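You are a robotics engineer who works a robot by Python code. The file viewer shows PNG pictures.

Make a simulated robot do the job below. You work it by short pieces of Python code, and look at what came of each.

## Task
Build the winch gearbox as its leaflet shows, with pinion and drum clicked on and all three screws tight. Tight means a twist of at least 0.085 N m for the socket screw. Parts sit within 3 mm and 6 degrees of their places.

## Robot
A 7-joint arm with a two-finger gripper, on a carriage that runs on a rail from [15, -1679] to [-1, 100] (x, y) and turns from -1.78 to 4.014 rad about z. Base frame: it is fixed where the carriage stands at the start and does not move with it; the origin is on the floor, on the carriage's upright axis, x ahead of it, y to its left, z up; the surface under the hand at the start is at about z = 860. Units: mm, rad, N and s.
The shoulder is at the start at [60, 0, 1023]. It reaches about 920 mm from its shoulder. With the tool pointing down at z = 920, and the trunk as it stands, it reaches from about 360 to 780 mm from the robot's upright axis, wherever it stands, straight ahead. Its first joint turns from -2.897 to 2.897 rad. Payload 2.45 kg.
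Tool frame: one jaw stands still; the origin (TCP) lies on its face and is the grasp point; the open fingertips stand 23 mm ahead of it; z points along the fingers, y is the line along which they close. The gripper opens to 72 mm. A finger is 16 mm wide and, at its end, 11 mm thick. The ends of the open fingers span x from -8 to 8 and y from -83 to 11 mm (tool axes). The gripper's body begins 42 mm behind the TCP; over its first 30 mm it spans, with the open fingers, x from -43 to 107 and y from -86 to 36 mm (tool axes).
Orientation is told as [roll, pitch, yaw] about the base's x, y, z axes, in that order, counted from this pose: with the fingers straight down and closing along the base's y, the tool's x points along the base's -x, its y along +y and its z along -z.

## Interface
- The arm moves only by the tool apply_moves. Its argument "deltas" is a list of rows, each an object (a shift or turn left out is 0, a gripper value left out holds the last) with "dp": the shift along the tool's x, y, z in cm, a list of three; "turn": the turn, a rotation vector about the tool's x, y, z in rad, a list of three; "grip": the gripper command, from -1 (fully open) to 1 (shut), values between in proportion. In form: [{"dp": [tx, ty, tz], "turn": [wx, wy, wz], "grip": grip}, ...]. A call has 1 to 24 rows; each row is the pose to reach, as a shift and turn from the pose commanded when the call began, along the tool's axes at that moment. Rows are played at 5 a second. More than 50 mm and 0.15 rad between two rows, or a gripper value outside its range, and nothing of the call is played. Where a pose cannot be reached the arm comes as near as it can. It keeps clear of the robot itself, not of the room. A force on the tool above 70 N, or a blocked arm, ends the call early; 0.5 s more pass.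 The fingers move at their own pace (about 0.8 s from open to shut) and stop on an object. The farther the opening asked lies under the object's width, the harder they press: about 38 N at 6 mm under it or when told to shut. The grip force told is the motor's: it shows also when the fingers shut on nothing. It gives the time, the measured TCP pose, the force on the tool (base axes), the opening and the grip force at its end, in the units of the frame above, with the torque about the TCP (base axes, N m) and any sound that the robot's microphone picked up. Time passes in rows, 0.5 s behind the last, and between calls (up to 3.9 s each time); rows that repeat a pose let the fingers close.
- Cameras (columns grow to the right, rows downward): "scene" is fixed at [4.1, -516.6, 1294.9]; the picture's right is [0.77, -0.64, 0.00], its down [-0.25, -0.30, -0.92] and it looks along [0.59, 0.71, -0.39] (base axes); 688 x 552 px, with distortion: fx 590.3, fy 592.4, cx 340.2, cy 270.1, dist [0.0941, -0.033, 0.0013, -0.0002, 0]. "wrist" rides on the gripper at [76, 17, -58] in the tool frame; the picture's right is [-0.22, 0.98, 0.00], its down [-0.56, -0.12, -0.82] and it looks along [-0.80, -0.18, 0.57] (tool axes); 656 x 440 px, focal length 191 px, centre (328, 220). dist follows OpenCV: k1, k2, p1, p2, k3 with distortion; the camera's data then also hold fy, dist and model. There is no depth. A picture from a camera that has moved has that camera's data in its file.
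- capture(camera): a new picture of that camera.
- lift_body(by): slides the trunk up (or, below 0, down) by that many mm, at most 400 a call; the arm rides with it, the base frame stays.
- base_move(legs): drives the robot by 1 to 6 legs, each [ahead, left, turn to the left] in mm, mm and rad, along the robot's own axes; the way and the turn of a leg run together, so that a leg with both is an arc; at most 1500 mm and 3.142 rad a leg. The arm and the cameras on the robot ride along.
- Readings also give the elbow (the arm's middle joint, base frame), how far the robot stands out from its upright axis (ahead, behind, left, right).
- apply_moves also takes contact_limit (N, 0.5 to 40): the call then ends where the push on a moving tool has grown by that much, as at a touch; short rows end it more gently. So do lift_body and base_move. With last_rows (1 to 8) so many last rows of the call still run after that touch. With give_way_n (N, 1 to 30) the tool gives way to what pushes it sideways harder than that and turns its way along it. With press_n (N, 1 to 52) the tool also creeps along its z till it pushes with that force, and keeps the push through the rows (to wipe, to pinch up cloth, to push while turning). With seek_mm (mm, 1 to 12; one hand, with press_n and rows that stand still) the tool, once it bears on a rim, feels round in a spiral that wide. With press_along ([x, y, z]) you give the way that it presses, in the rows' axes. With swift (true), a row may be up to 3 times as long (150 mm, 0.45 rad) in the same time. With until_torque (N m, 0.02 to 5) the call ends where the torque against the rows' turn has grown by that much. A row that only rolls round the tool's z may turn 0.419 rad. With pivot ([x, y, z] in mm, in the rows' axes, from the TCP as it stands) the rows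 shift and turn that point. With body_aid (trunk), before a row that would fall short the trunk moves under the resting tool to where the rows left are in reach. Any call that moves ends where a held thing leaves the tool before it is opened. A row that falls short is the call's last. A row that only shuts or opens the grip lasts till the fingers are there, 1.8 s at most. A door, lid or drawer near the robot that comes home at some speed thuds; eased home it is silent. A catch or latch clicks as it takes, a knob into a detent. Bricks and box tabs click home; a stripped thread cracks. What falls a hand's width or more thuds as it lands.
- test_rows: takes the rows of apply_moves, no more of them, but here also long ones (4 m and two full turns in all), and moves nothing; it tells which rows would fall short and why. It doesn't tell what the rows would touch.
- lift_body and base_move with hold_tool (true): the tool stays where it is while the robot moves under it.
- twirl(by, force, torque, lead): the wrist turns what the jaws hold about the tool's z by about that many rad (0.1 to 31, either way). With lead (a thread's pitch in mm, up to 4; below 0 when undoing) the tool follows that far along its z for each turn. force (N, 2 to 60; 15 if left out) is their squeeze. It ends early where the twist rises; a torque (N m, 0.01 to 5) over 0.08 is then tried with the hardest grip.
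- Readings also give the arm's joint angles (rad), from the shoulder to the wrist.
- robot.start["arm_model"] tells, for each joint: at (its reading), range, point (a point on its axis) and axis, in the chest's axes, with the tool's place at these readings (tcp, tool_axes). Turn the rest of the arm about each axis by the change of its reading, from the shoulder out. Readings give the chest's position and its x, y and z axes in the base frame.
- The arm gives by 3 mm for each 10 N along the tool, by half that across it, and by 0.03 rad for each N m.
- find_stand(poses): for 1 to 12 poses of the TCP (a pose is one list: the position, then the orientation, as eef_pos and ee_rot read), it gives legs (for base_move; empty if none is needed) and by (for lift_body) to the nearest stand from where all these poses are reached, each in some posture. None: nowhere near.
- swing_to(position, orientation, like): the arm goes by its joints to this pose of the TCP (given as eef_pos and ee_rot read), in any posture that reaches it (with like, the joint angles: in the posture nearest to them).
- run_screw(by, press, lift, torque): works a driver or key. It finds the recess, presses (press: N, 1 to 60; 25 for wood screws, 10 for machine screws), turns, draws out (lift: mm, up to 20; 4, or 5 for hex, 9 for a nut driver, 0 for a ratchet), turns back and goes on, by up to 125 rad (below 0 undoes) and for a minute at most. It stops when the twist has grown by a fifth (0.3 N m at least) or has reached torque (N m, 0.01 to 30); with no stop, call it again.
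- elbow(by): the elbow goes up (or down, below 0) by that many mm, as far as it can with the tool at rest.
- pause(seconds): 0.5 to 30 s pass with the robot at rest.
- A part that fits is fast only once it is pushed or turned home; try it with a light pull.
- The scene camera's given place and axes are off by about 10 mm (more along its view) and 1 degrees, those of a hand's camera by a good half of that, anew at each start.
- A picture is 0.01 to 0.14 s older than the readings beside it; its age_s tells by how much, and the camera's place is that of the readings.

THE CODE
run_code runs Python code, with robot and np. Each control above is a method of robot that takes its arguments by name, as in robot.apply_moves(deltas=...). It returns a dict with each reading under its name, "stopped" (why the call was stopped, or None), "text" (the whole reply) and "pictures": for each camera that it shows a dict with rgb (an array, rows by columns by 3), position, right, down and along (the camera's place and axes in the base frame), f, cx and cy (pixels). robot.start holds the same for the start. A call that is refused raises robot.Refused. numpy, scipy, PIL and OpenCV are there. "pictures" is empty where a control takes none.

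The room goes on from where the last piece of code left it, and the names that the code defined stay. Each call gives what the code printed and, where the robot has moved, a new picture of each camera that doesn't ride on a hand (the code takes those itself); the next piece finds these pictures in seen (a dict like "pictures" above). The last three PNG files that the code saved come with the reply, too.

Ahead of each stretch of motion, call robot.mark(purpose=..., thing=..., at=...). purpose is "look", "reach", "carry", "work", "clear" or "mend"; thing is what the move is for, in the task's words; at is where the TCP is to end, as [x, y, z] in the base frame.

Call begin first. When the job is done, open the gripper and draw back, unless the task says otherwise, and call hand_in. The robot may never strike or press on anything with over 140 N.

Request:
begin()

```text
The code runs in /workdir/runs/start0.
time: 0.0
eef_pos: [455.5, -108.2, 1198.5]
ee_rot: [0.001, -0.001, 0.0]
contact_force: [-0.1, 0.2, 0.3]
torque: [0.0, 0.03, -0.01]
width: 72.4
grip_force: 0.1
joint angles: [-0.302, 0.148, -0.654, 1.695, -0.377, 1.587, -0.838]
elbow: [153.7, 5.1, 1418.8]
trunk travel left (down, up): [-506.0, 84.0]
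robot x, y, heading: [1.9, -1.6, 0.004]
stands out: [521.0, 228.0, 312.0, 1891.0]
chest position: [0.7, -0.2, 1023.6]
chest axes: [[1.0, 0.0, 0.0], [0.0, 1.0, 0.0], [0.0, 0.0, 1.0]]
at 0 s; pictures: scene
```

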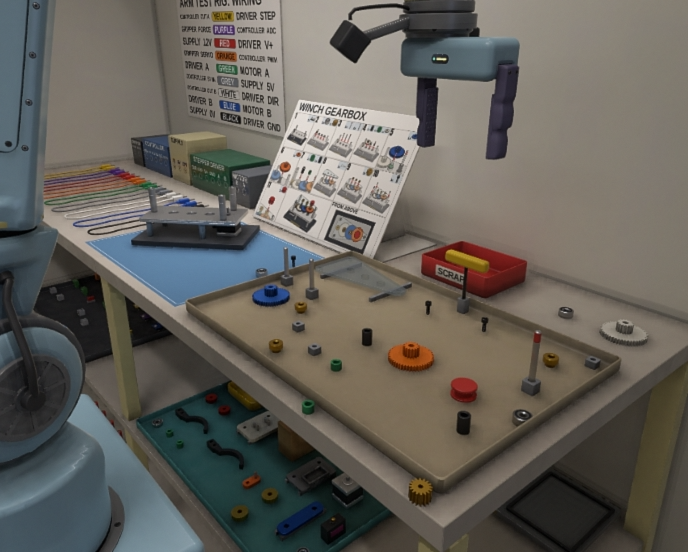

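```python
from PIL import Image
import cv2, json
print({k:(v if k!='pictures' else list(v.keys())) for k,v in robot.start.items()})
s=robot.capture(camera='scene'); w=robot.capture(camera='wrist')
print(s['text']); print(w['text'])
S=s['pictures']['scene']; W=w['pictures']['wrist']
print({k:v for k,v in S.items() if k!='rgb'}); print({k:v for k,v in W.items() if k!='rgb'})
Image.fromarray(S['rgb']).resize((688*2,552*2),Image.LANCZOS).save('s.png')
Image.fromarray(W['rgb']).resize((656*2,440*2),Image.LANCZOS).save('w.png')
Image.fromarray(S['rgb'][90:270,240:440]).resize((1200,1080),Image.LANCZOS).save('l.png')
```

```text
{'stopped': None, 'text': 'time: 0.0\neef_pos: [455.5, -108.2, 1198.5]\nee_rot: [0.001, -0.001, 0.0]\ncontact_force: [-0.1, 0.2, 0.3]\ntorque: [0.0, 0.03, -0.01]\nwidth: 72.4\ngrip_force: 0.1\njoint angles: [-0.302, 0.148, -0.654, 1.695, -0.377, 1.587, -0.838]\nelbow: [153.7, 5.1, 1418.8]\ntrunk travel left (down, up): [-506.0, 84.0]\nrobot x, y, heading: [1.9, -1.6, 0.004]\nstands out: [521.0, 228.0, 312.0, 1891.0]\nchest position: [0.7, -0.2, 1023.6]\nchest axes: [[1.0, 0.0, 0.0], [0.0, 1.0, 0.0], [0.0, 0.0, 1.0]]', 'time': 0.0, 'eef_pos': [455.5, -108.2, 1198.5], 'ee_rot': [0.001, -0.001, 0.0], 'contact_force': [-0.1, 0.2, 0.3], 'torque': [0.0, 0.03, -0.01], 'width': 72.4, 'grip_force': 0.1, 'joint angles': [-0.302, 0.148, -0.654, 1.695, -0.377, 1.587, -0.838], 'elbow': [153.7, 5.1, 1418.8], 'trunk travel left (down, up)': [-506.0, 84.0], 'robot x, y, heading': [1.9, -1.6, 0.004], 'stands out': [521.0, 228.0, 312.0, 1891.0], 'chest position': [0.7, -0.2, 1023.6], 'chest axes': [[1.0, 0.0, 0.0], [0.0, 1.0, 0.0], [0.0, 0.0, 1.0]], 'pictures': ['scene', 'wrist'], 'arm_model': {'at': [-0.30281, 0.148, -0.65415, 1.69471, -0.37769, 1.5865, -0.83811], 'range':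 [[-2.86234, 2.86234], [-1.46608, 2.05949], [-2.56563, 2.56563], [0.03491, 2.56563], [-2.86234, 2.86234], [-2.86234, 2.86234], [-3.00197, 3.00197]], 'point': [[60.0, 0.0, -168.4], [60.0, 0.0, 0.0], [77.1, 5.4, 120.4], [152.8, 4.6, 397.0], [256.5, -31.6, 409.3], [456.2, -108.7, 356.7], [456.2, -108.7, 286.7]], 'axis': [[0.0, 0.0, -1.0], [-0.2981, 0.9545, 0.0], [0.1408, 0.044, 0.9891], [0.3378, 0.9369, -0.0897], [0.9061, -0.3495, -0.2383], [0.6438, 0.579, -0.5002], [0.0, -0.0001, -1.0]], 'slides': [False, False, False, False, False, False, False], 'tcp': [456.2, -108.7, 175.1], 'tool_axes': [[-1.0, 0.0001, 0.0], [0.0001, 1.0, -0.0001], [0.0, -0.0001, -1.0]]}}
taken
taken
{'position': array([   4.1, -516.6, 1294.9]), 'right': array([ 0.7675, -0.641 ,  0.    ]), 'down': array([-0.2484, -0.2975, -0.9218]), 'along': array([ 0.5909,  0.7075, -0.3876]), 'f': 590.3, 'cx': 340.2, 'cy': 270.1, 'fy': 592.4, 'dist': array([ 0.0941, -0.033 ,  0.0013, -0.0002,  0.    ]), 'model': 'radial', 'age_s': 0.082}
{'position': array([ 379.8,  -91.4, 1257.2]), 'right': array([ 0.2176,  0.976 , -0.0013]), 'down': array([ 0.5595, -0.1236,  0.8196]), 'along': array([ 0.7997, -0.1791, -0.573 ]), 'f': 190.6, 'cx': 328.0, 'cy': 220.0, 'age_s': 0.025}
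at 0 s; pictures: s.png, w.png, l.png
```

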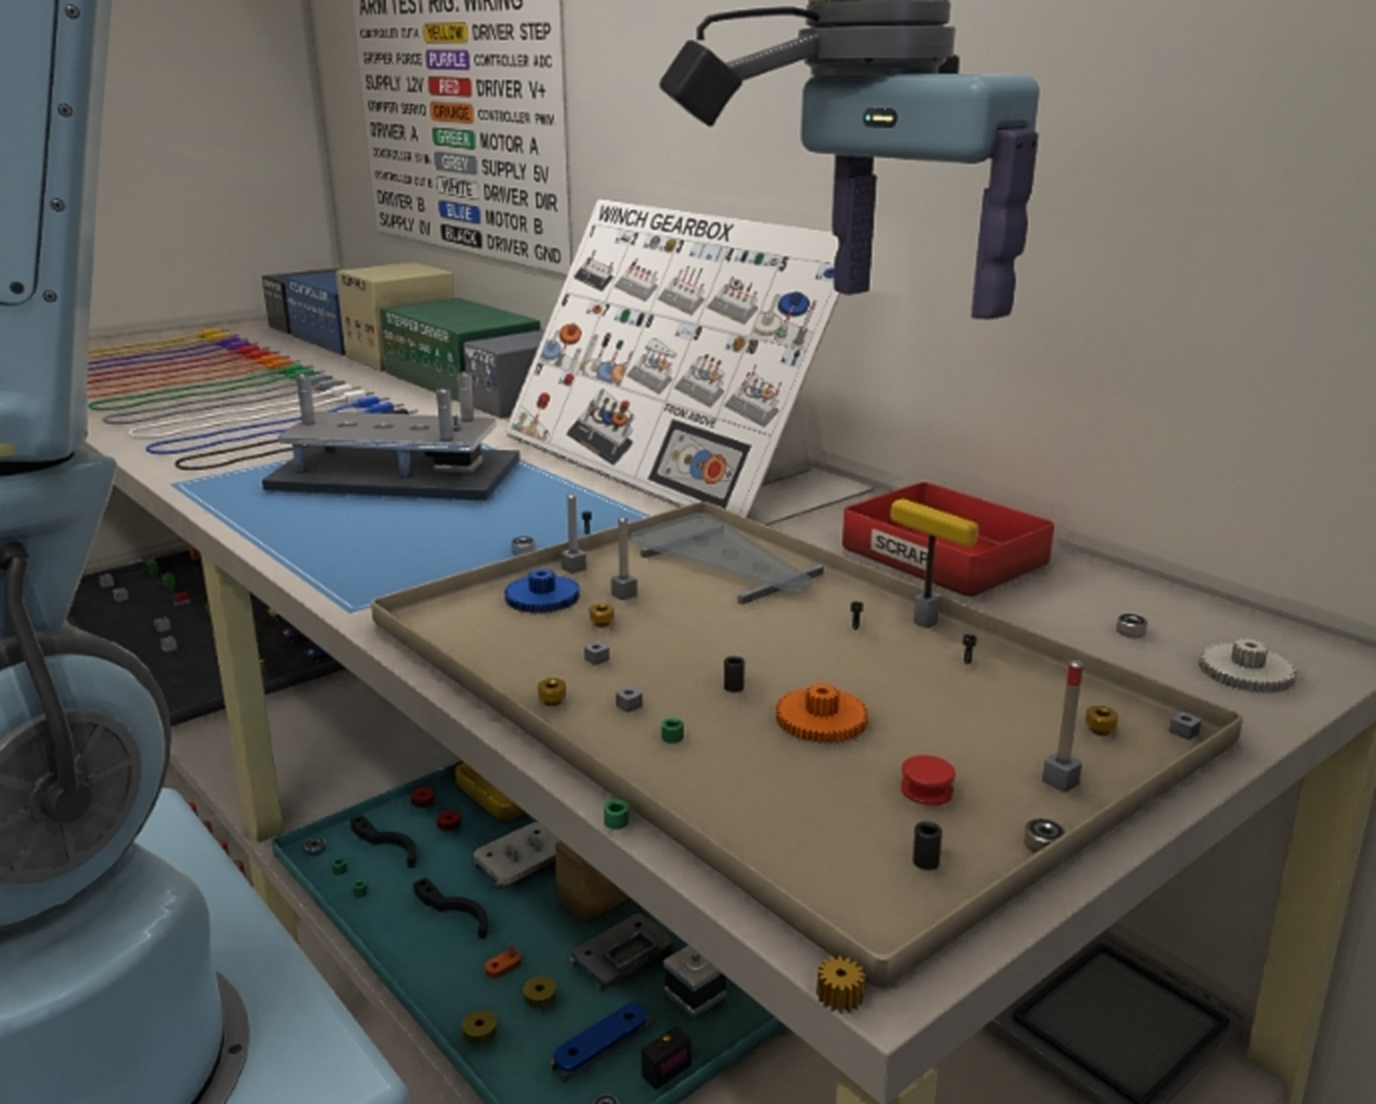

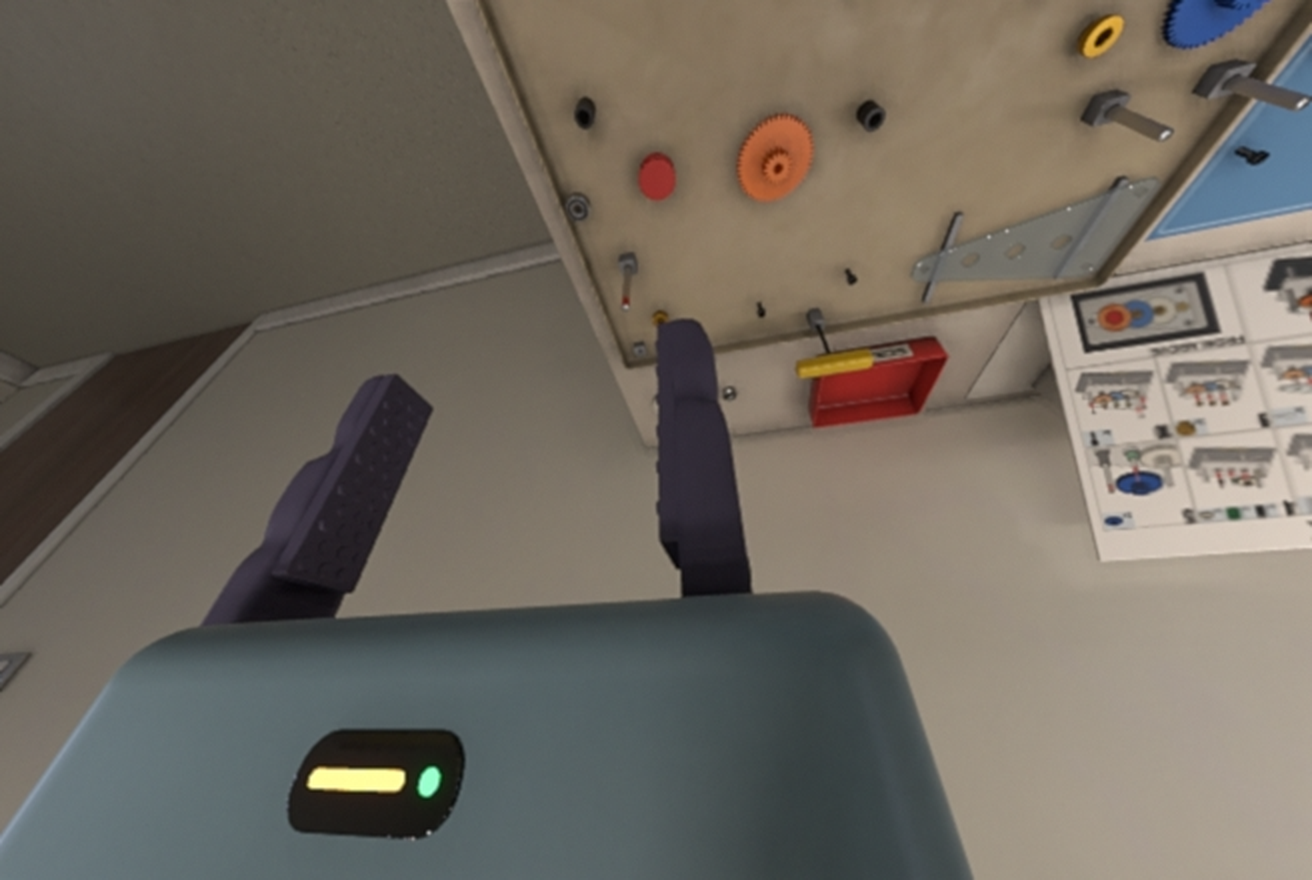

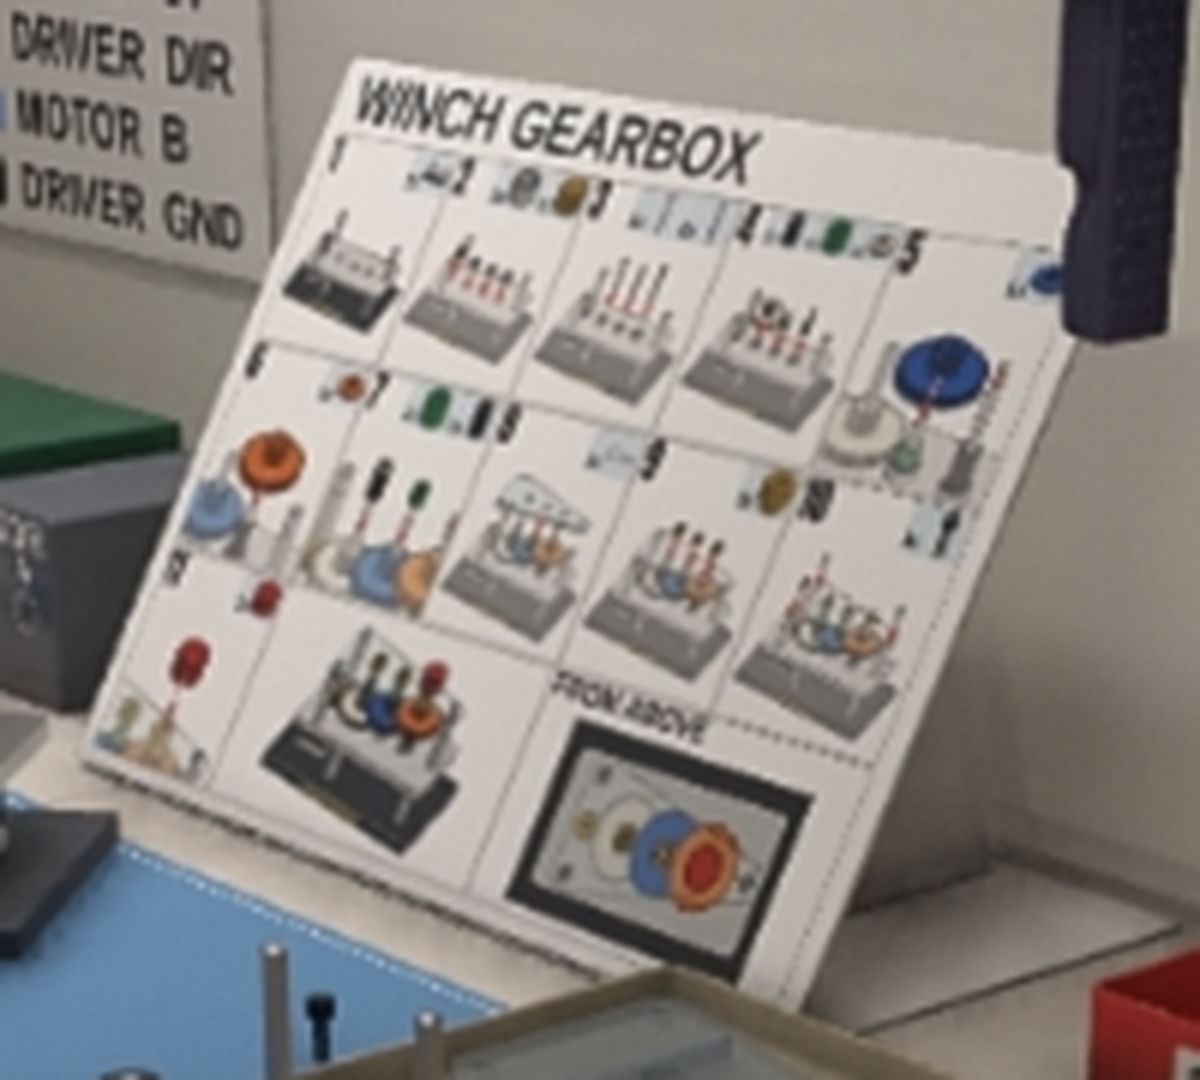

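```python
from scipy.spatial.transform import Rotation as Rot
R0=np.diag([-1.,1.,-1.])
def Rof(e): return Rot.from_euler('xyz',e).as_matrix()@R0
def eof(R): return Rot.from_matrix(R@R0).as_euler('xyz')
def camR(c): 
    M=np.stack([c['right'],c['down'],c['along']],1); u,s,vt=np.linalg.svd(M); return u@vt
def ray(c,u,v):
    if 'dist' in c:
        K=np.array([[c['f'],0,c['cx']],[0,c['fy'],c['cy']],[0,0,1]])
        p=cv2.undistortPoints(np.array([[[u,v]]],float),K,np.array(c['dist']))[0,0]
    else: p=[(u-c['cx'])/c['f'],(v-c['cy'])/c['f']]
    d=camR(c)@np.array([p[0],p[1],1.]); return d/np.linalg.norm(d)
def onz(c,u,v,z):
    d=ray(c,u,v); o=np.array(c['position']); return o+d*(z-o[2])/d[2]
def proj(c,P):
    P=np.atleast_2d(P).astype(float); q=(P-np.array(c['position']))@camR(c)
    x=q[:,0]/q[:,2]; y=q[:,1]/q[:,2]
    if 'dist' in c:
        k1,k2,p1,p2,k3=c['dist']; r2=x*x+y*y; g=1+k1*r2+k2*r2**2+k3*r2**3
        x,y=x*g+2*p1*x*y+p2*(r2+2*x*x), y*g+p1*(r2+2*y*y)+2*p2*x*y
        return np.stack([c['cx']+c['f']*x,c['cy']+c['fy']*y],1)
    return np.stack([c['cx']+c['f']*x,c['cy']+c['f']*y],1)
def tri(obs):
    A=np.zeros((3,3));b=np.zeros(3)
    for c,u,v in obs:
        d=ray(c,u,v);M=np.eye(3)-np.outer(d,d);A+=M;b+=M@np.array(c['position'])
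    P=np.linalg.solve(A,b); return P,[np.round(proj(c,P)[0]-[u,v],1).tolist() for c,u,v in obs]
def crop(c,x0,y0,x1,y1,k,name,grid=True,gain=1.0,step=10):
    im=c['rgb'] if isinstance(c,dict) else c
    a=cv2.resize(im[y0:y1,x0:x1],None,fx=k,fy=k,interpolation=cv2.INTER_CUBIC)
    a=np.clip(a.astype(float)*gain,0,255).astype(np.uint8).copy()
    if grid:
        for x in range((x0//step+1)*step,x1,step):
            X=int((x-x0+.5)*k); cv2.line(a,(X,0),(X,8),(0,255,255),1); 
            if (x//step)%2==0: cv2.putText(a,str(x),(X-14,22),0,0.45,(0,255,255),1)
        for y in range((y0//step+1)*step,y1,step):
            Y=int((y-y0+.5)*k); cv2.line(a,(0,Y),(8,Y),(0,255,255),1)
            if (y//step)%2==0: cv2.putText(a,str(y),(10,Y+4),0,0.45,(0,255,255),1)
    if name: Image.fromarray(a).save(name)
    return a
np.set_printoptions(precision=1,suppress=True)
S0=S;W0=W
pts={'blue':(271,297),'orange':(411,358),'white':(624,335),'drum':(464,395),'pinion':(420,498),'brg1':(261,274),'brg2':(566,315),'brg3':(522,420),'base_fl':(132,243),'base_fr':(243,249),'base_br':(259,232),'leafL':(255,218),'leafR':(374,258),'tray1':(187,312),'tray2':(441,495),'tray3':(620,370),'tray4':(350,258),'key':(463,310),'shaftR':(531,391),'sh1':(287,283),'sh2':(312,297),'tabcorner':(444,527)}
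for k,(u,v) in pts.items(): print(k,onz(S,u,v,860))
print(tri([(S,411,344),(W,388.5,84)]))
print(tri([(S,537.5,331),(W,313,152)]))
print(tri([(S,464,384),(W,329,89)]))
print(tri([(S,311.5,260),(W,582,66)]))
crop(S,120,170,360,330,6,'a.png',gain=1.3)
crop(S,240,240,480,440,6,'b.png',gain=1.3)
crop(S,400,240,670,520,5,'c.png',gain=1.3)
```

```text
blue [500.2 262.4 860. ]
orange [540.4 -29.3 860. ]
white [ 832.3 -182.5  860. ]
drum [ 527.8 -132.8  860. ]
pinion [ 357.7 -215.8  860. ]
brg1 [541.6 357.8 860. ]
brg2 [825.7 -94.1 860. ]
brg3 [ 540.9 -207.6  860. ]
base_fl [424.8 671.6 860. ]
base_fr [584.7 492.6 860. ]
base_br [668.2 562.2 860. ]
leafL [716.3 654.6 860. ]
leafR [758.8 281.7 860. ]
tray1 [365.3 302.5 860. ]
tray2 [ 376.8 -226.3  860. ]
tray3 [ 734.6 -225.7  860. ]
tray4 [722.  312.4 860. ]
key [713.8  20.4 860. ]
shaftR [ 600.4 -180.3  860. ]
sh1 [555.  292.9 860. ]
sh2 [554.  217.3 860. ]
tabcorner [ 348.7 -254.1  860. ]
(array([537.1, -23.6, 880.1]), [[-4.0, 0.5], [-2.2, 3.4]])
(array([ 599.7, -173.1,  939.7]), [[-4.4, 2.3], [-1.1, 3.0]])
(array([ 526.2, -125.6,  871.4]), [[-4.7, 1.2], [-1.5, 3.6]])
(array([553.5, 227.2, 927.5]), [[-4.1, -1.3], [-8.2, 4.5]])
at 0 s; pictures: a.png, b.png, c.png
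```

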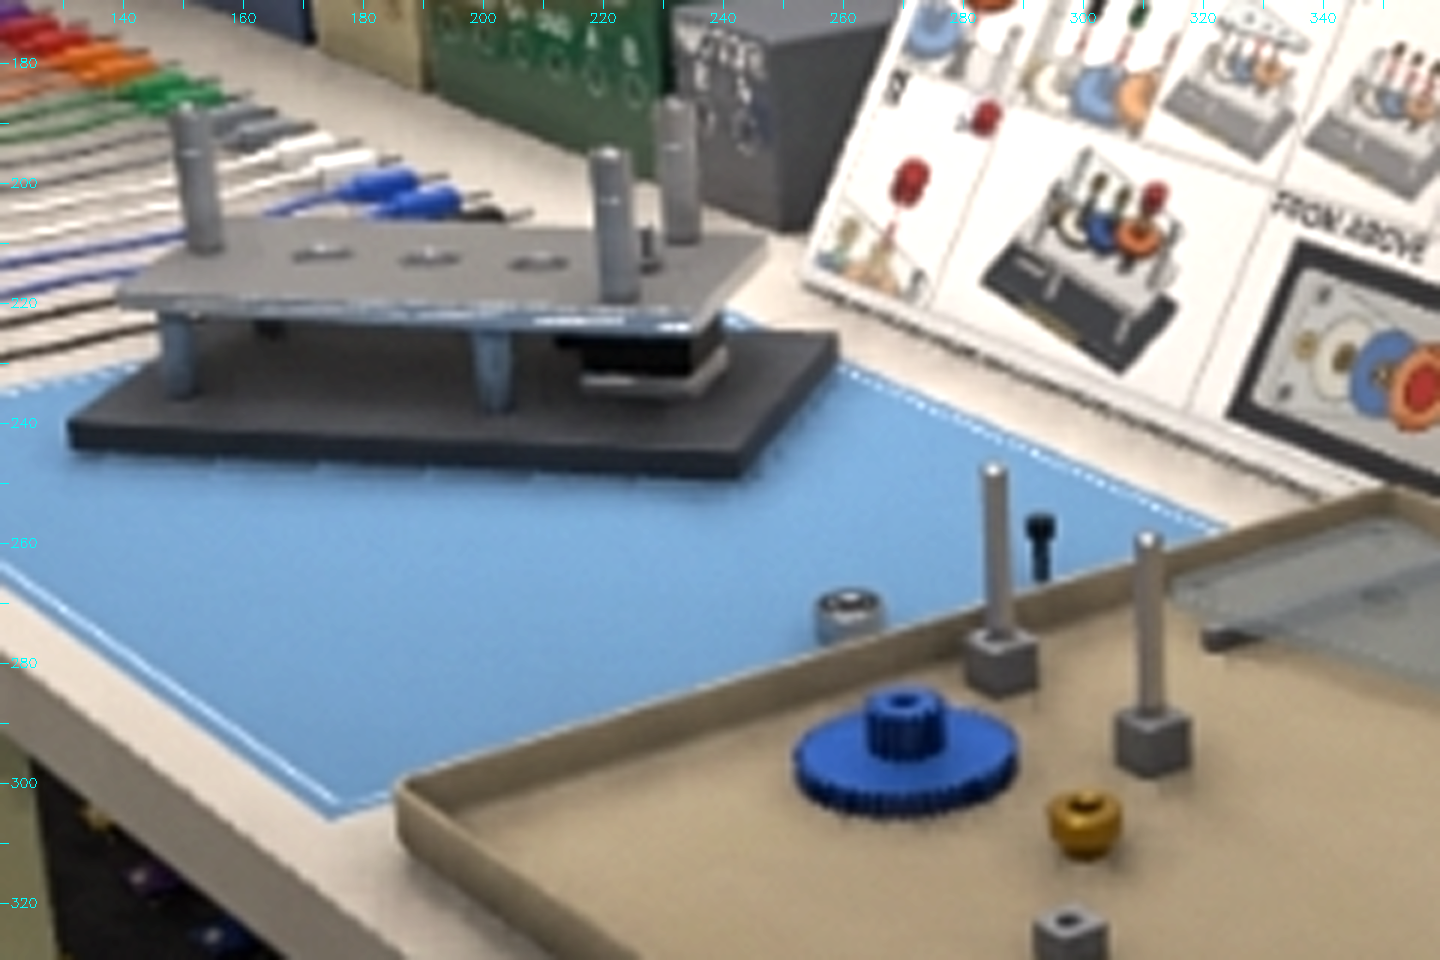

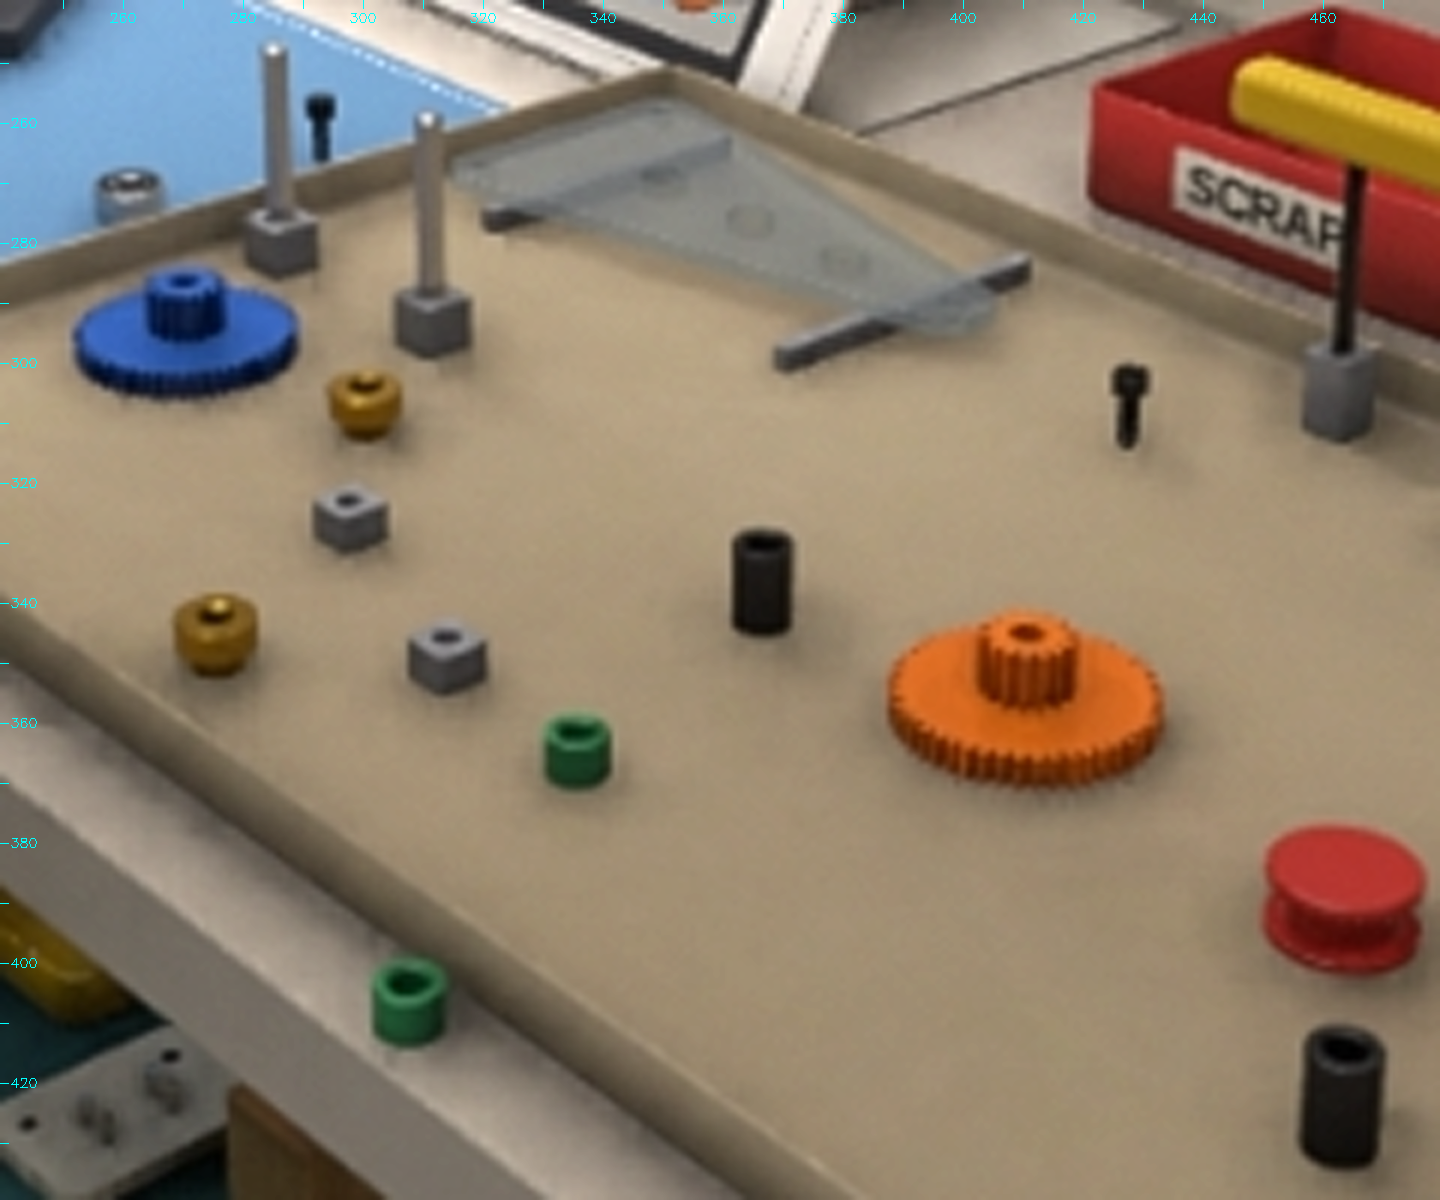

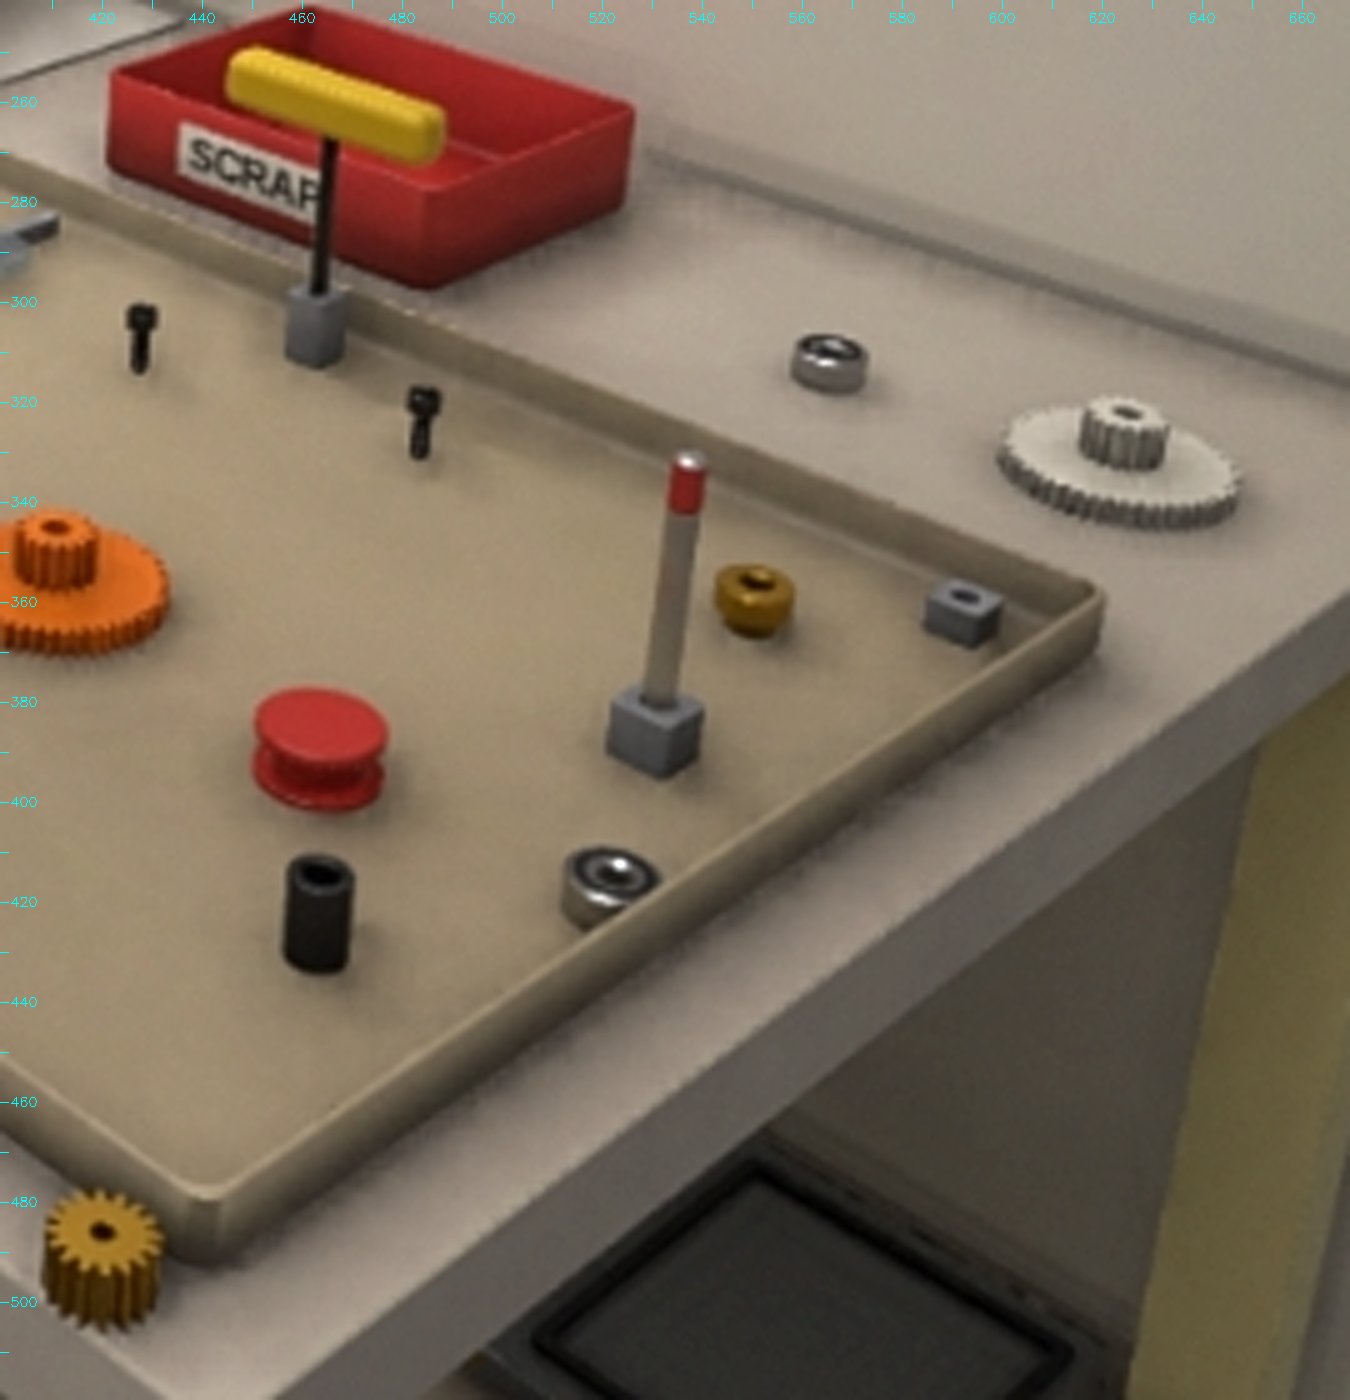

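```python
AM=robot.start['arm_model']
def fk(q):
    T=np.eye(4)
    for i in range(7):
        a=np.array(AM['axis'][i]);a/=np.linalg.norm(a);p=np.array(AM['point'][i])
        R=Rot.from_rotvec(a*(q[i]-AM['at'][i])).as_matrix();M=np.eye(4);M[:3,:3]=R;M[:3,3]=p-R@p;T=T@M
    E=np.eye(4);E[:3,:3]=np.array(AM['tool_axes']).T;E[:3,3]=AM['tcp'];return T@E
for z in (905,):
    for k,uv in {'post1':(153.5,211),'post2':(222.5,219),'post3':(233,209.5),'h1':(173,211.5),'h2':(191,212),'h3':(209,213),'mot':(227,214)}.items(): print(k,onz(S0,*uv,z))
print(robot.find_stand(poses=[[560,540,950,0,0,0.7],[600,570,1060,0,0,0.7],[450,640,1060,0,0,0.7]]))
print(robot.find_stand(poses=[[830,-180,885,0,0,0]]))
print(robot.find_stand(poses=[[830,-180,885,0,-0.3,0]]))
print(robot.find_stand(poses=[[680,470,1020,0,0,0.1]]))
```

```text
post1 [497.5 717.  905. ]
post2 [585.6 571.3 905. ]
post3 [638.1 617.2 905. ]
h1 [528.7 687.  905. ]
h2 [557.4 658.9 905. ]
h3 [584.2 627.5 905. ]
mot [610.8 596.3 905. ]
{'stopped': None, 'text': 'legs: None\nby: None', 'legs': None, 'by': None, 'pictures': {}}
{'stopped': None, 'text': 'legs: None\nby: None', 'legs': None, 'by': None, 'pictures': {}}
{'stopped': None, 'text': 'legs: None\nby: None', 'legs': None, 'by': None, 'pictures': {}}
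{'stopped': None, 'text': 'legs: None\nby: None', 'legs': None, 'by': None, 'pictures': {}}
at 0 s; pictures: scene
```

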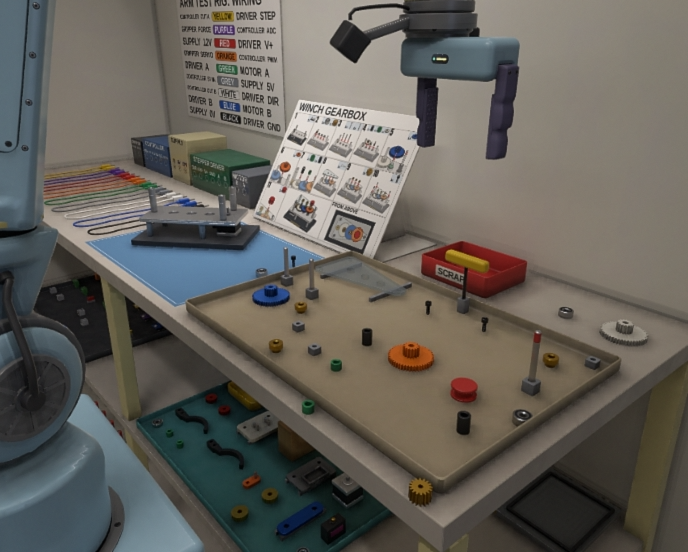

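```python
for p in ([600,0,920,0,0,0],[760,-180,890,0,0,0],[780,-180,890,0,0,0],[800,-180,890,0,0,0],[800,-180,890,0,-0.3,0],[800,-180,890,0,0.3,0],[820,-180,890,0,-0.5,0],[500,500,950,0,0,0.7],[540,560,950,0,0,0.7],[560,600,950,0,0,0.7],[600,600,950,0,0,0.7],[600,450,1020,0,0,0]):
    r=robot.find_stand(poses=[p]); print(p,r['legs'],r['by'])
crop(W0,220,0,450,240,5,'a.png',gain=1.2)
crop(W0,426,0,656,240,5,'b.png',gain=1.2)
crop(S0,320,0,540,180,6,'c.png',gain=1.4)
```

```text
[600, 0, 920, 0, 0, 0] [] 0.0
[760, -180, 890, 0, 0, 0] None None
[780, -180, 890, 0, 0, 0] None None
[800, -180, 890, 0, 0, 0] None None
[800, -180, 890, 0, -0.3, 0] [[0.6, -70.4, 0.0]] 0.0
[800, -180, 890, 0, 0.3, 0] None None
[820, -180, 890, 0, -0.5, 0] [[0.6, -70.4, 0.0]] 0.0
[500, 500, 950, 0, 0, 0.7] [[-0.8, 97.8, 0.0]] 0.0
[540, 560, 950, 0, 0, 0.7] [[-0.8, 97.8, 0.0]] 0.0
[560, 600, 950, 0, 0, 0.7] None None
[600, 600, 950, 0, 0, 0.7] None None
[600, 450, 1020, 0, 0, 0] [[-0.8, 97.8, 0.0]] 0.0
at 0 s; pictures: scene, a.png, b.png, c.png
```

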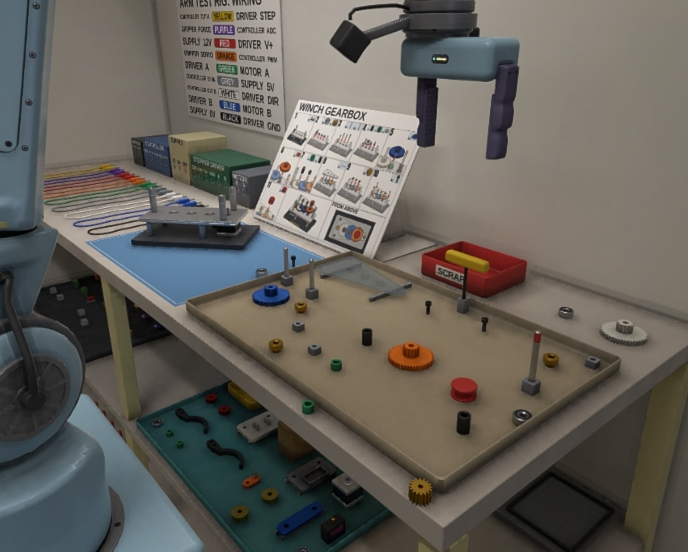

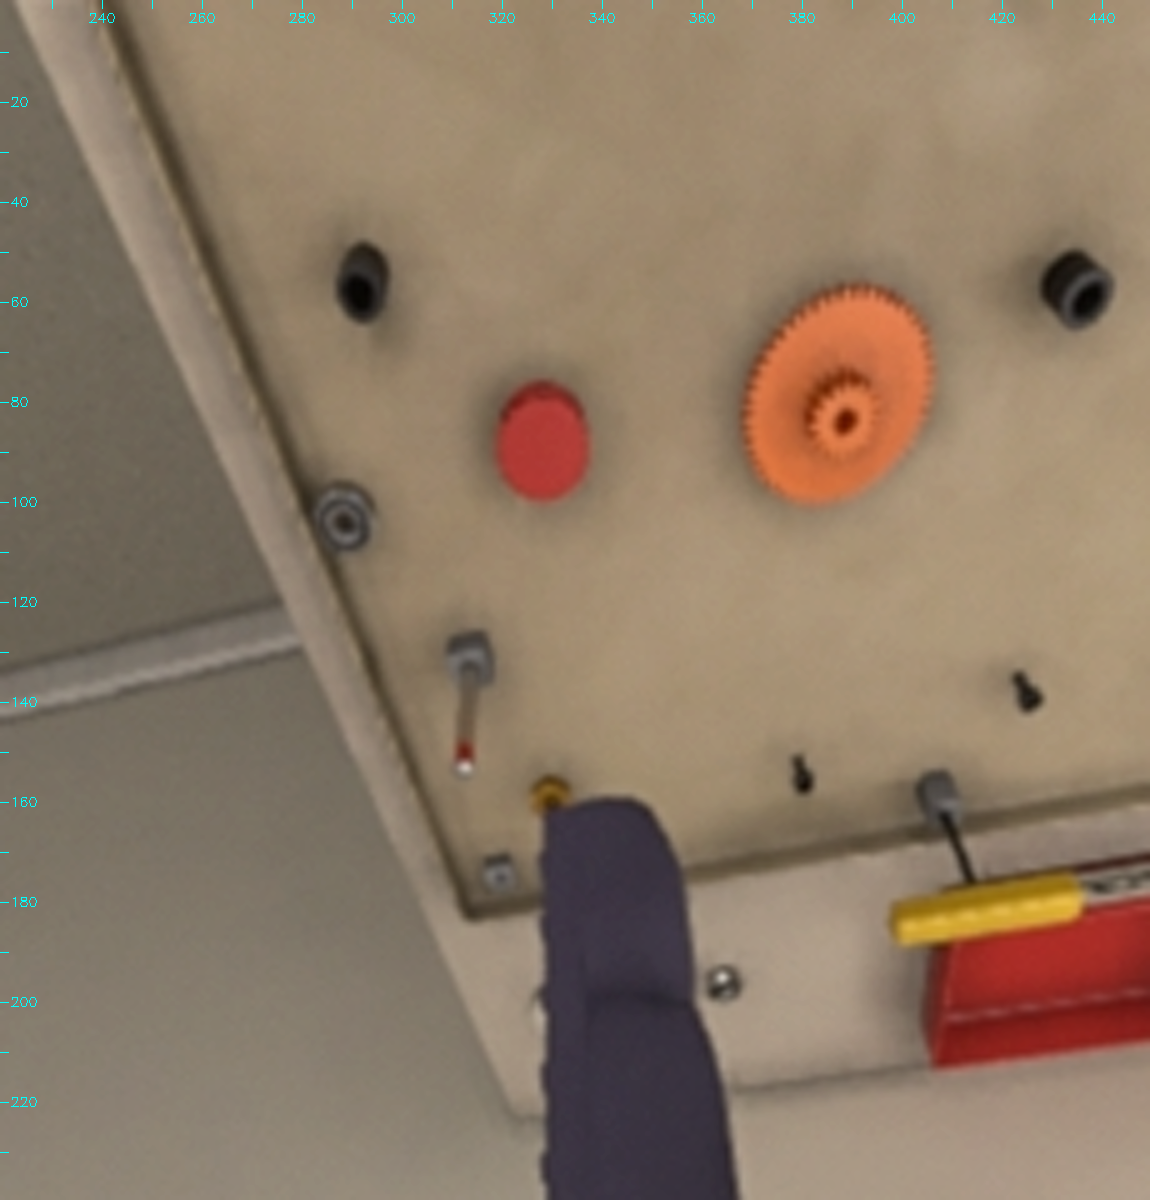

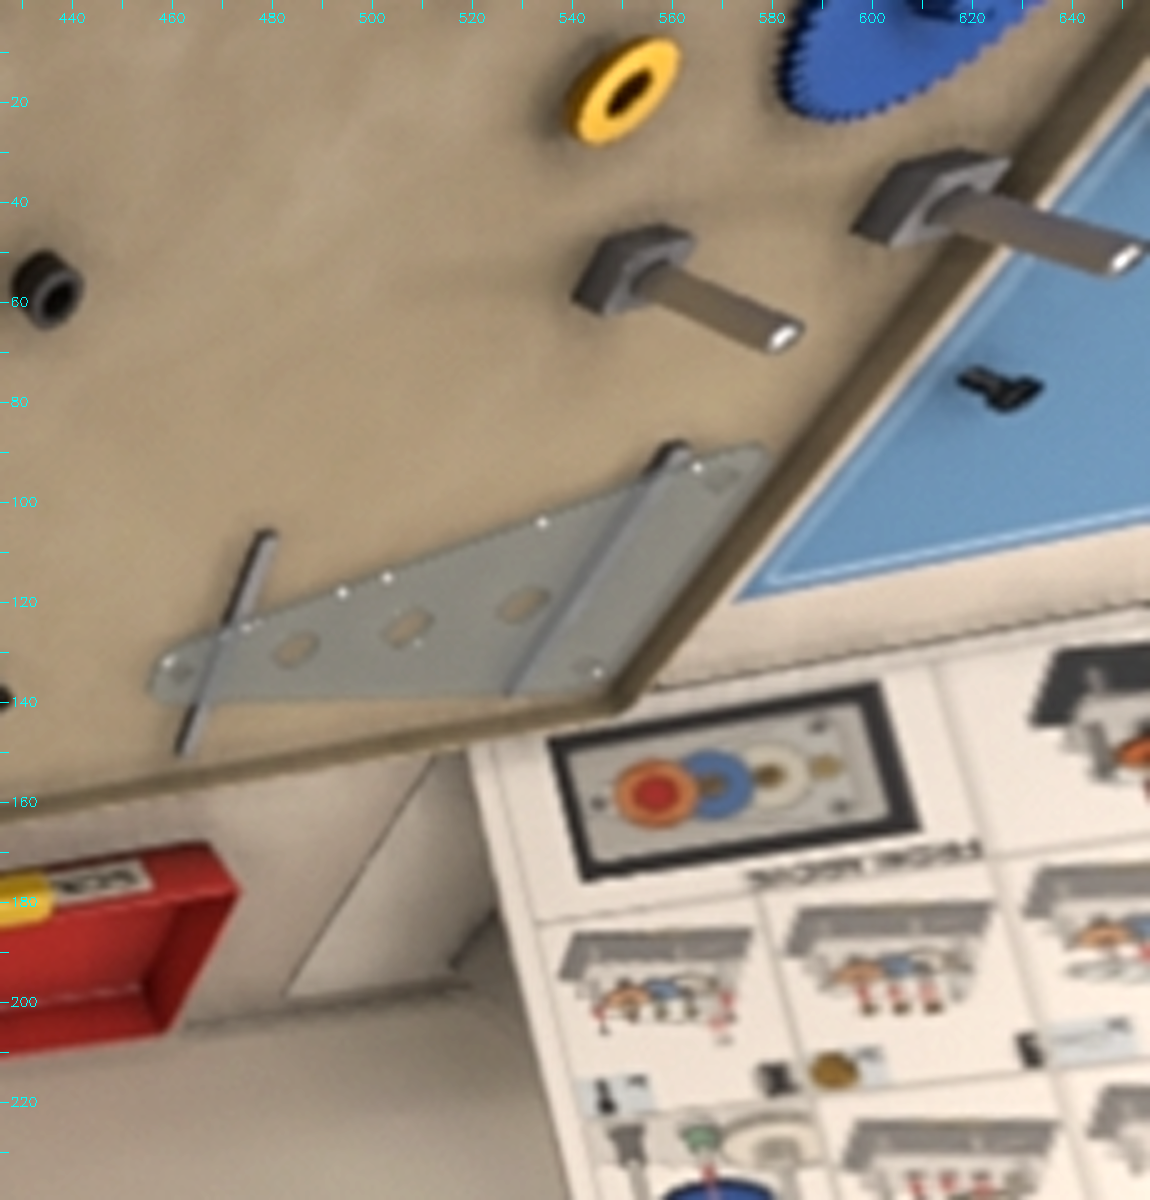

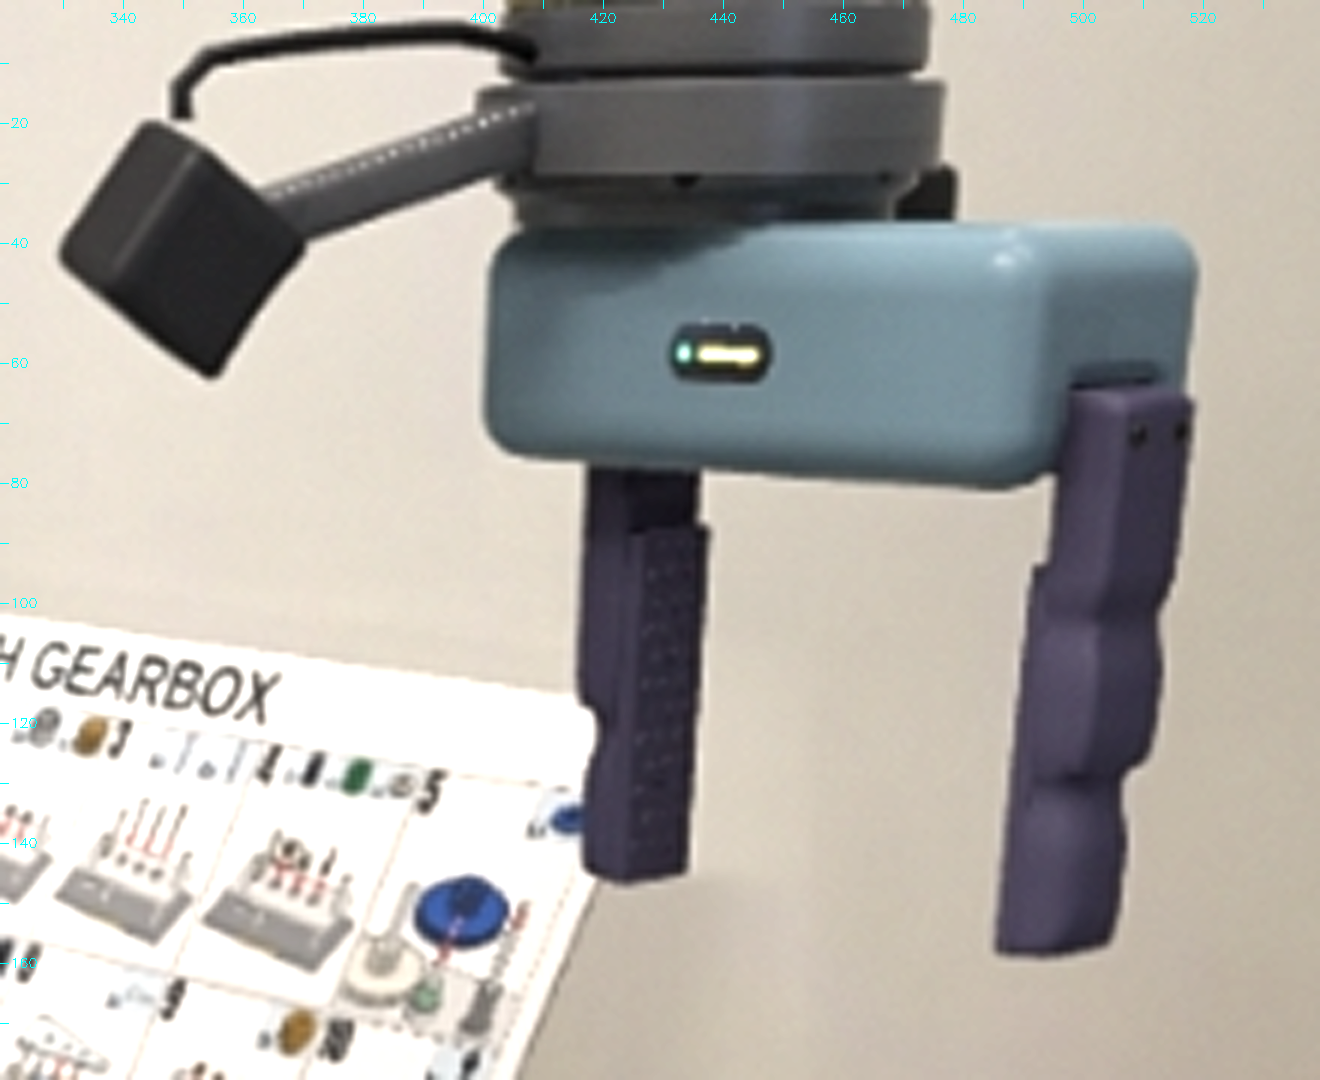

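```python
from scipy.optimize import least_squares
import copy
def adj(c,dp,dr):  # offsets in the camera's own axes
    R=camR(c); R2=R@Rot.from_rotvec(dr).as_matrix(); o=dict(c); o['position']=np.array(c['position'])+R@dp
    o['right'],o['down'],o['along']=R2[:,0],R2[:,1],R2[:,2]; return o
m={'or':((410.3,344.5),(388.3,83.3)),'ls':((537,331.5),(312,152.5)),'drum':((463.3,384),(328,89)),'k2':((463.2,414),(291.8,57.5)),'k1':((366.2,329.7),(436.5,58.5)),
'b3':((521.7,414.8),(288,103.7)),'b2':((565.5,309.5),(364,196)),'st':((592.2,358.5),(319.3,174.5)),'s2':((310.5,259.3),(582,66.3)),'s1':((285,247.3),(650,51)),'bu':((300,303),(551,17.5)),
'p1':((350,269),(530,120.5)),'p2':((364,275.7),(507,125)),'p3':((380,282.7),(484.5,129.3)),'sc1':((427.5,301.5),(425,139)),'sc2':((484,318),(380,156)),'sc3':((292.6,256.2),(629,78))}
names=list(m); P0=np.array([tri([(S0,*m[k][0]),(W0,*m[k][1])])[0] for k in names])
p0=np.array(robot.start['eef_pos']);Rs=Rof(robot.start['ee_rot'])
tips=np.array([p0+Rs@np.array(t) for t in [(8,0,23),(-8,0,23),(8,-72.4,23)]]); tuv=np.array([(423.5,146.3),(433.7,144.7),(485.5,158)])
def res(x):
    s=adj(S0,x[0:3],x[3:6]); w=adj(W0,x[6:9],x[9:12]); P=x[12:].reshape(-1,3)
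    r=[((proj(s,P)-[m[k][0] for k in names])/0.5).ravel(),((proj(w,P)-[m[k][1] for k in names])/0.5).ravel(),((proj(s,tips)-tuv)/1.0).ravel(),x[0:3]/[7,7,12],x[3:6]/0.012,x[6:9]/4,x[9:12]/0.007]
    ix=names.index
    r.append([(P[ix('p1'),2]-P[ix('p3'),2]),(P[ix('s1'),2]-P[ix('s2'),2]),(P[ix('sc1'),2]-P[ix('sc2'),2]),(P[ix('sc1'),2]-P[ix('sc3'),2])/2,(P[ix('k1'),2]-P[ix('k2'),2]),(P[ix('b2'),2]-P[ix('b3'),2])/2])
    return np.concatenate(r)
o=least_squares(res,np.r_[np.zeros(12),P0.ravel()]); x=o.x
print(o.cost,x[0:3],np.degrees(x[3:6]),x[6:9],np.degrees(x[9:12]))
for k,p in zip(names,x[12:].reshape(-1,3)): print(k,p)
S1=adj(S0,x[0:3],x[3:6])
for k,(u,v) in pts.items(): print(k,onz(S1,u,v,860))
for k,uv in {'post1':(153.5,211),'post2':(222.5,219),'post3':(233,209.5),'h1':(173,211.5),'h2':(191,212),'h3':(209,213),'mot':(227,214)}.items(): print(k,onz(S1,*uv,905))
```

```text
8.926175005638504 [-4.2  5.5 14.9] [0.6 0.  0. ] [-2.9 -0.1  5.7] [-0.  -0.1 -0. ]
or [530.  -27.9 890.2]
ls [ 589.6 -173.1  949.5]
drum [ 519.2 -127.1  882.8]
k2 [ 464.3 -170.7  889.2]
k1 [513.1  41.9 889.5]
b3 [ 527.7 -203.6  877.7]
b2 [814.8 -86.3 876. ]
st [ 702.5 -190.6  879.1]
s2 [547.9 216.9 936.2]
s1 [547.5 288.  936.5]
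bu [501.8 184.2 883. ]
p1 [659.1 245.9 880.3]
p2 [659.3 207.3 879.8]
p3 [659.4 167.  880.1]
sc1 [650.   50.1 889.1]
sc2 [671.8 -41.  889.2]
sc3 [607.8 351.4 887.7]
blue [506.3 275.1 860. ]
orange [543.4 -18.3 860. ]
white [ 833.9 -170.1  860. ]
drum [ 529.6 -121.9  860. ]
pinion [ 359.8 -205.1  860. ]
brg1 [549.  372.4 860. ]
brg2 [828.8 -81.6 860. ]
brg3 [ 541.9 -196.3  860. ]
base_fl [434.4 691.5 860. ]
base_fr [594.1 510.5 860. ]
base_br [679.7 583.1 860. ]
leafL [729.9 679.  860. ]
leafR [767.3 297.5 860. ]
tray1 [371.4 314.3 860. ]
tray2 [ 378.6 -215.4  860. ]
tray3 [ 735.2 -213.6  860. ]
tray4 [730.6 328.4 860. ]
key [717.9  32.7 860. ]
shaftR [ 601.6 -168.9  860. ]
sh1 [561.8 306.6 860. ]
sh2 [559.9 230.  860. ]
tabcorner [ 350.6 -243.1  860. ]
post1 [508.5 740.1 905. ]
post2 [596.  591.3 905. ]
post3 [650.  639.7 905. ]
h1 [539.8 709.6 905. ]
h2 [568.5 681.2 905. ]
h3 [595.4 649.3 905. ]
mot [622.  617.6 905. ]
at 0 s; pictures: none, as the robot has not moved
```

```python
IM={'W0':W0}; LOG=[]
last=robot.start
def show(r,keys=('time','eef_pos','ee_rot','contact_force','torque','width','grip_force')):
    print('  '.join(f"{k}={r.get(k)}" for k in keys),'| stopped:',r['stopped'])
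    std={'time','eef_pos','ee_rot','contact_force','torque','width','grip_force','joint angles','elbow','trunk travel left (down, up)','robot x, y, heading','stands out','chest position','chest axes'}
    for l in r['text'].split('\n'):
        if l.split(':')[0] not in std: print('   >',l)
def snap(name):
    c=robot.capture(camera='wrist')['pictures']['wrist']; c['tcp']=np.array(last['eef_pos']); c['rot']=np.array(last['ee_rot']); c['width']=last['width']; IM[name]=c; return c
th=0.8; D=np.array([-1.0,101.]); c_,s_=np.cos(th/2),np.sin(th/2)
leg=np.array([[c_,s_],[-s_,c_]])@D/(np.sin(th/2)/(th/2))
robot.mark(purpose='look',thing='leaflet and gearbox housing',at=[395,351,1198])
last=robot.base_move(legs=[[float(leg[0]),float(leg[1]),th]])
print(leg); print(last['text'])
c=snap('W1'); crop(c,0,0,656,440,2,'w.png',step=20)
```

```text
[39.5 96. ]
time: 2.7
eef_pos: [397.1, 346.6, 1198.4]
ee_rot: [0.0, 0.0, 0.795]
contact_force: [-0.4, -0.1, -0.2]
torque: [0.01, 0.02, 0.03]
width: 72.4
grip_force: 0.1
joint angles: [-0.302, 0.148, -0.654, 1.695, -0.377, 1.587, -0.838]
elbow: [102.1, 210.8, 1422.3]
trunk travel left (down, up): [-506.0, 84.0]
robot x, y, heading: [1.0, 97.6, 0.797]
stands out: [521.0, 1491.0, 237.0, 1492.0]
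chest position: [-0.6, 98.8, 1022.6]
chest axes: [[0.7013, 0.7128, -0.0002], [-0.7128, 0.7013, 0.0001], [0.0002, 0.0, 1.0]]
at 3 s; pictures: scene, w.png
```

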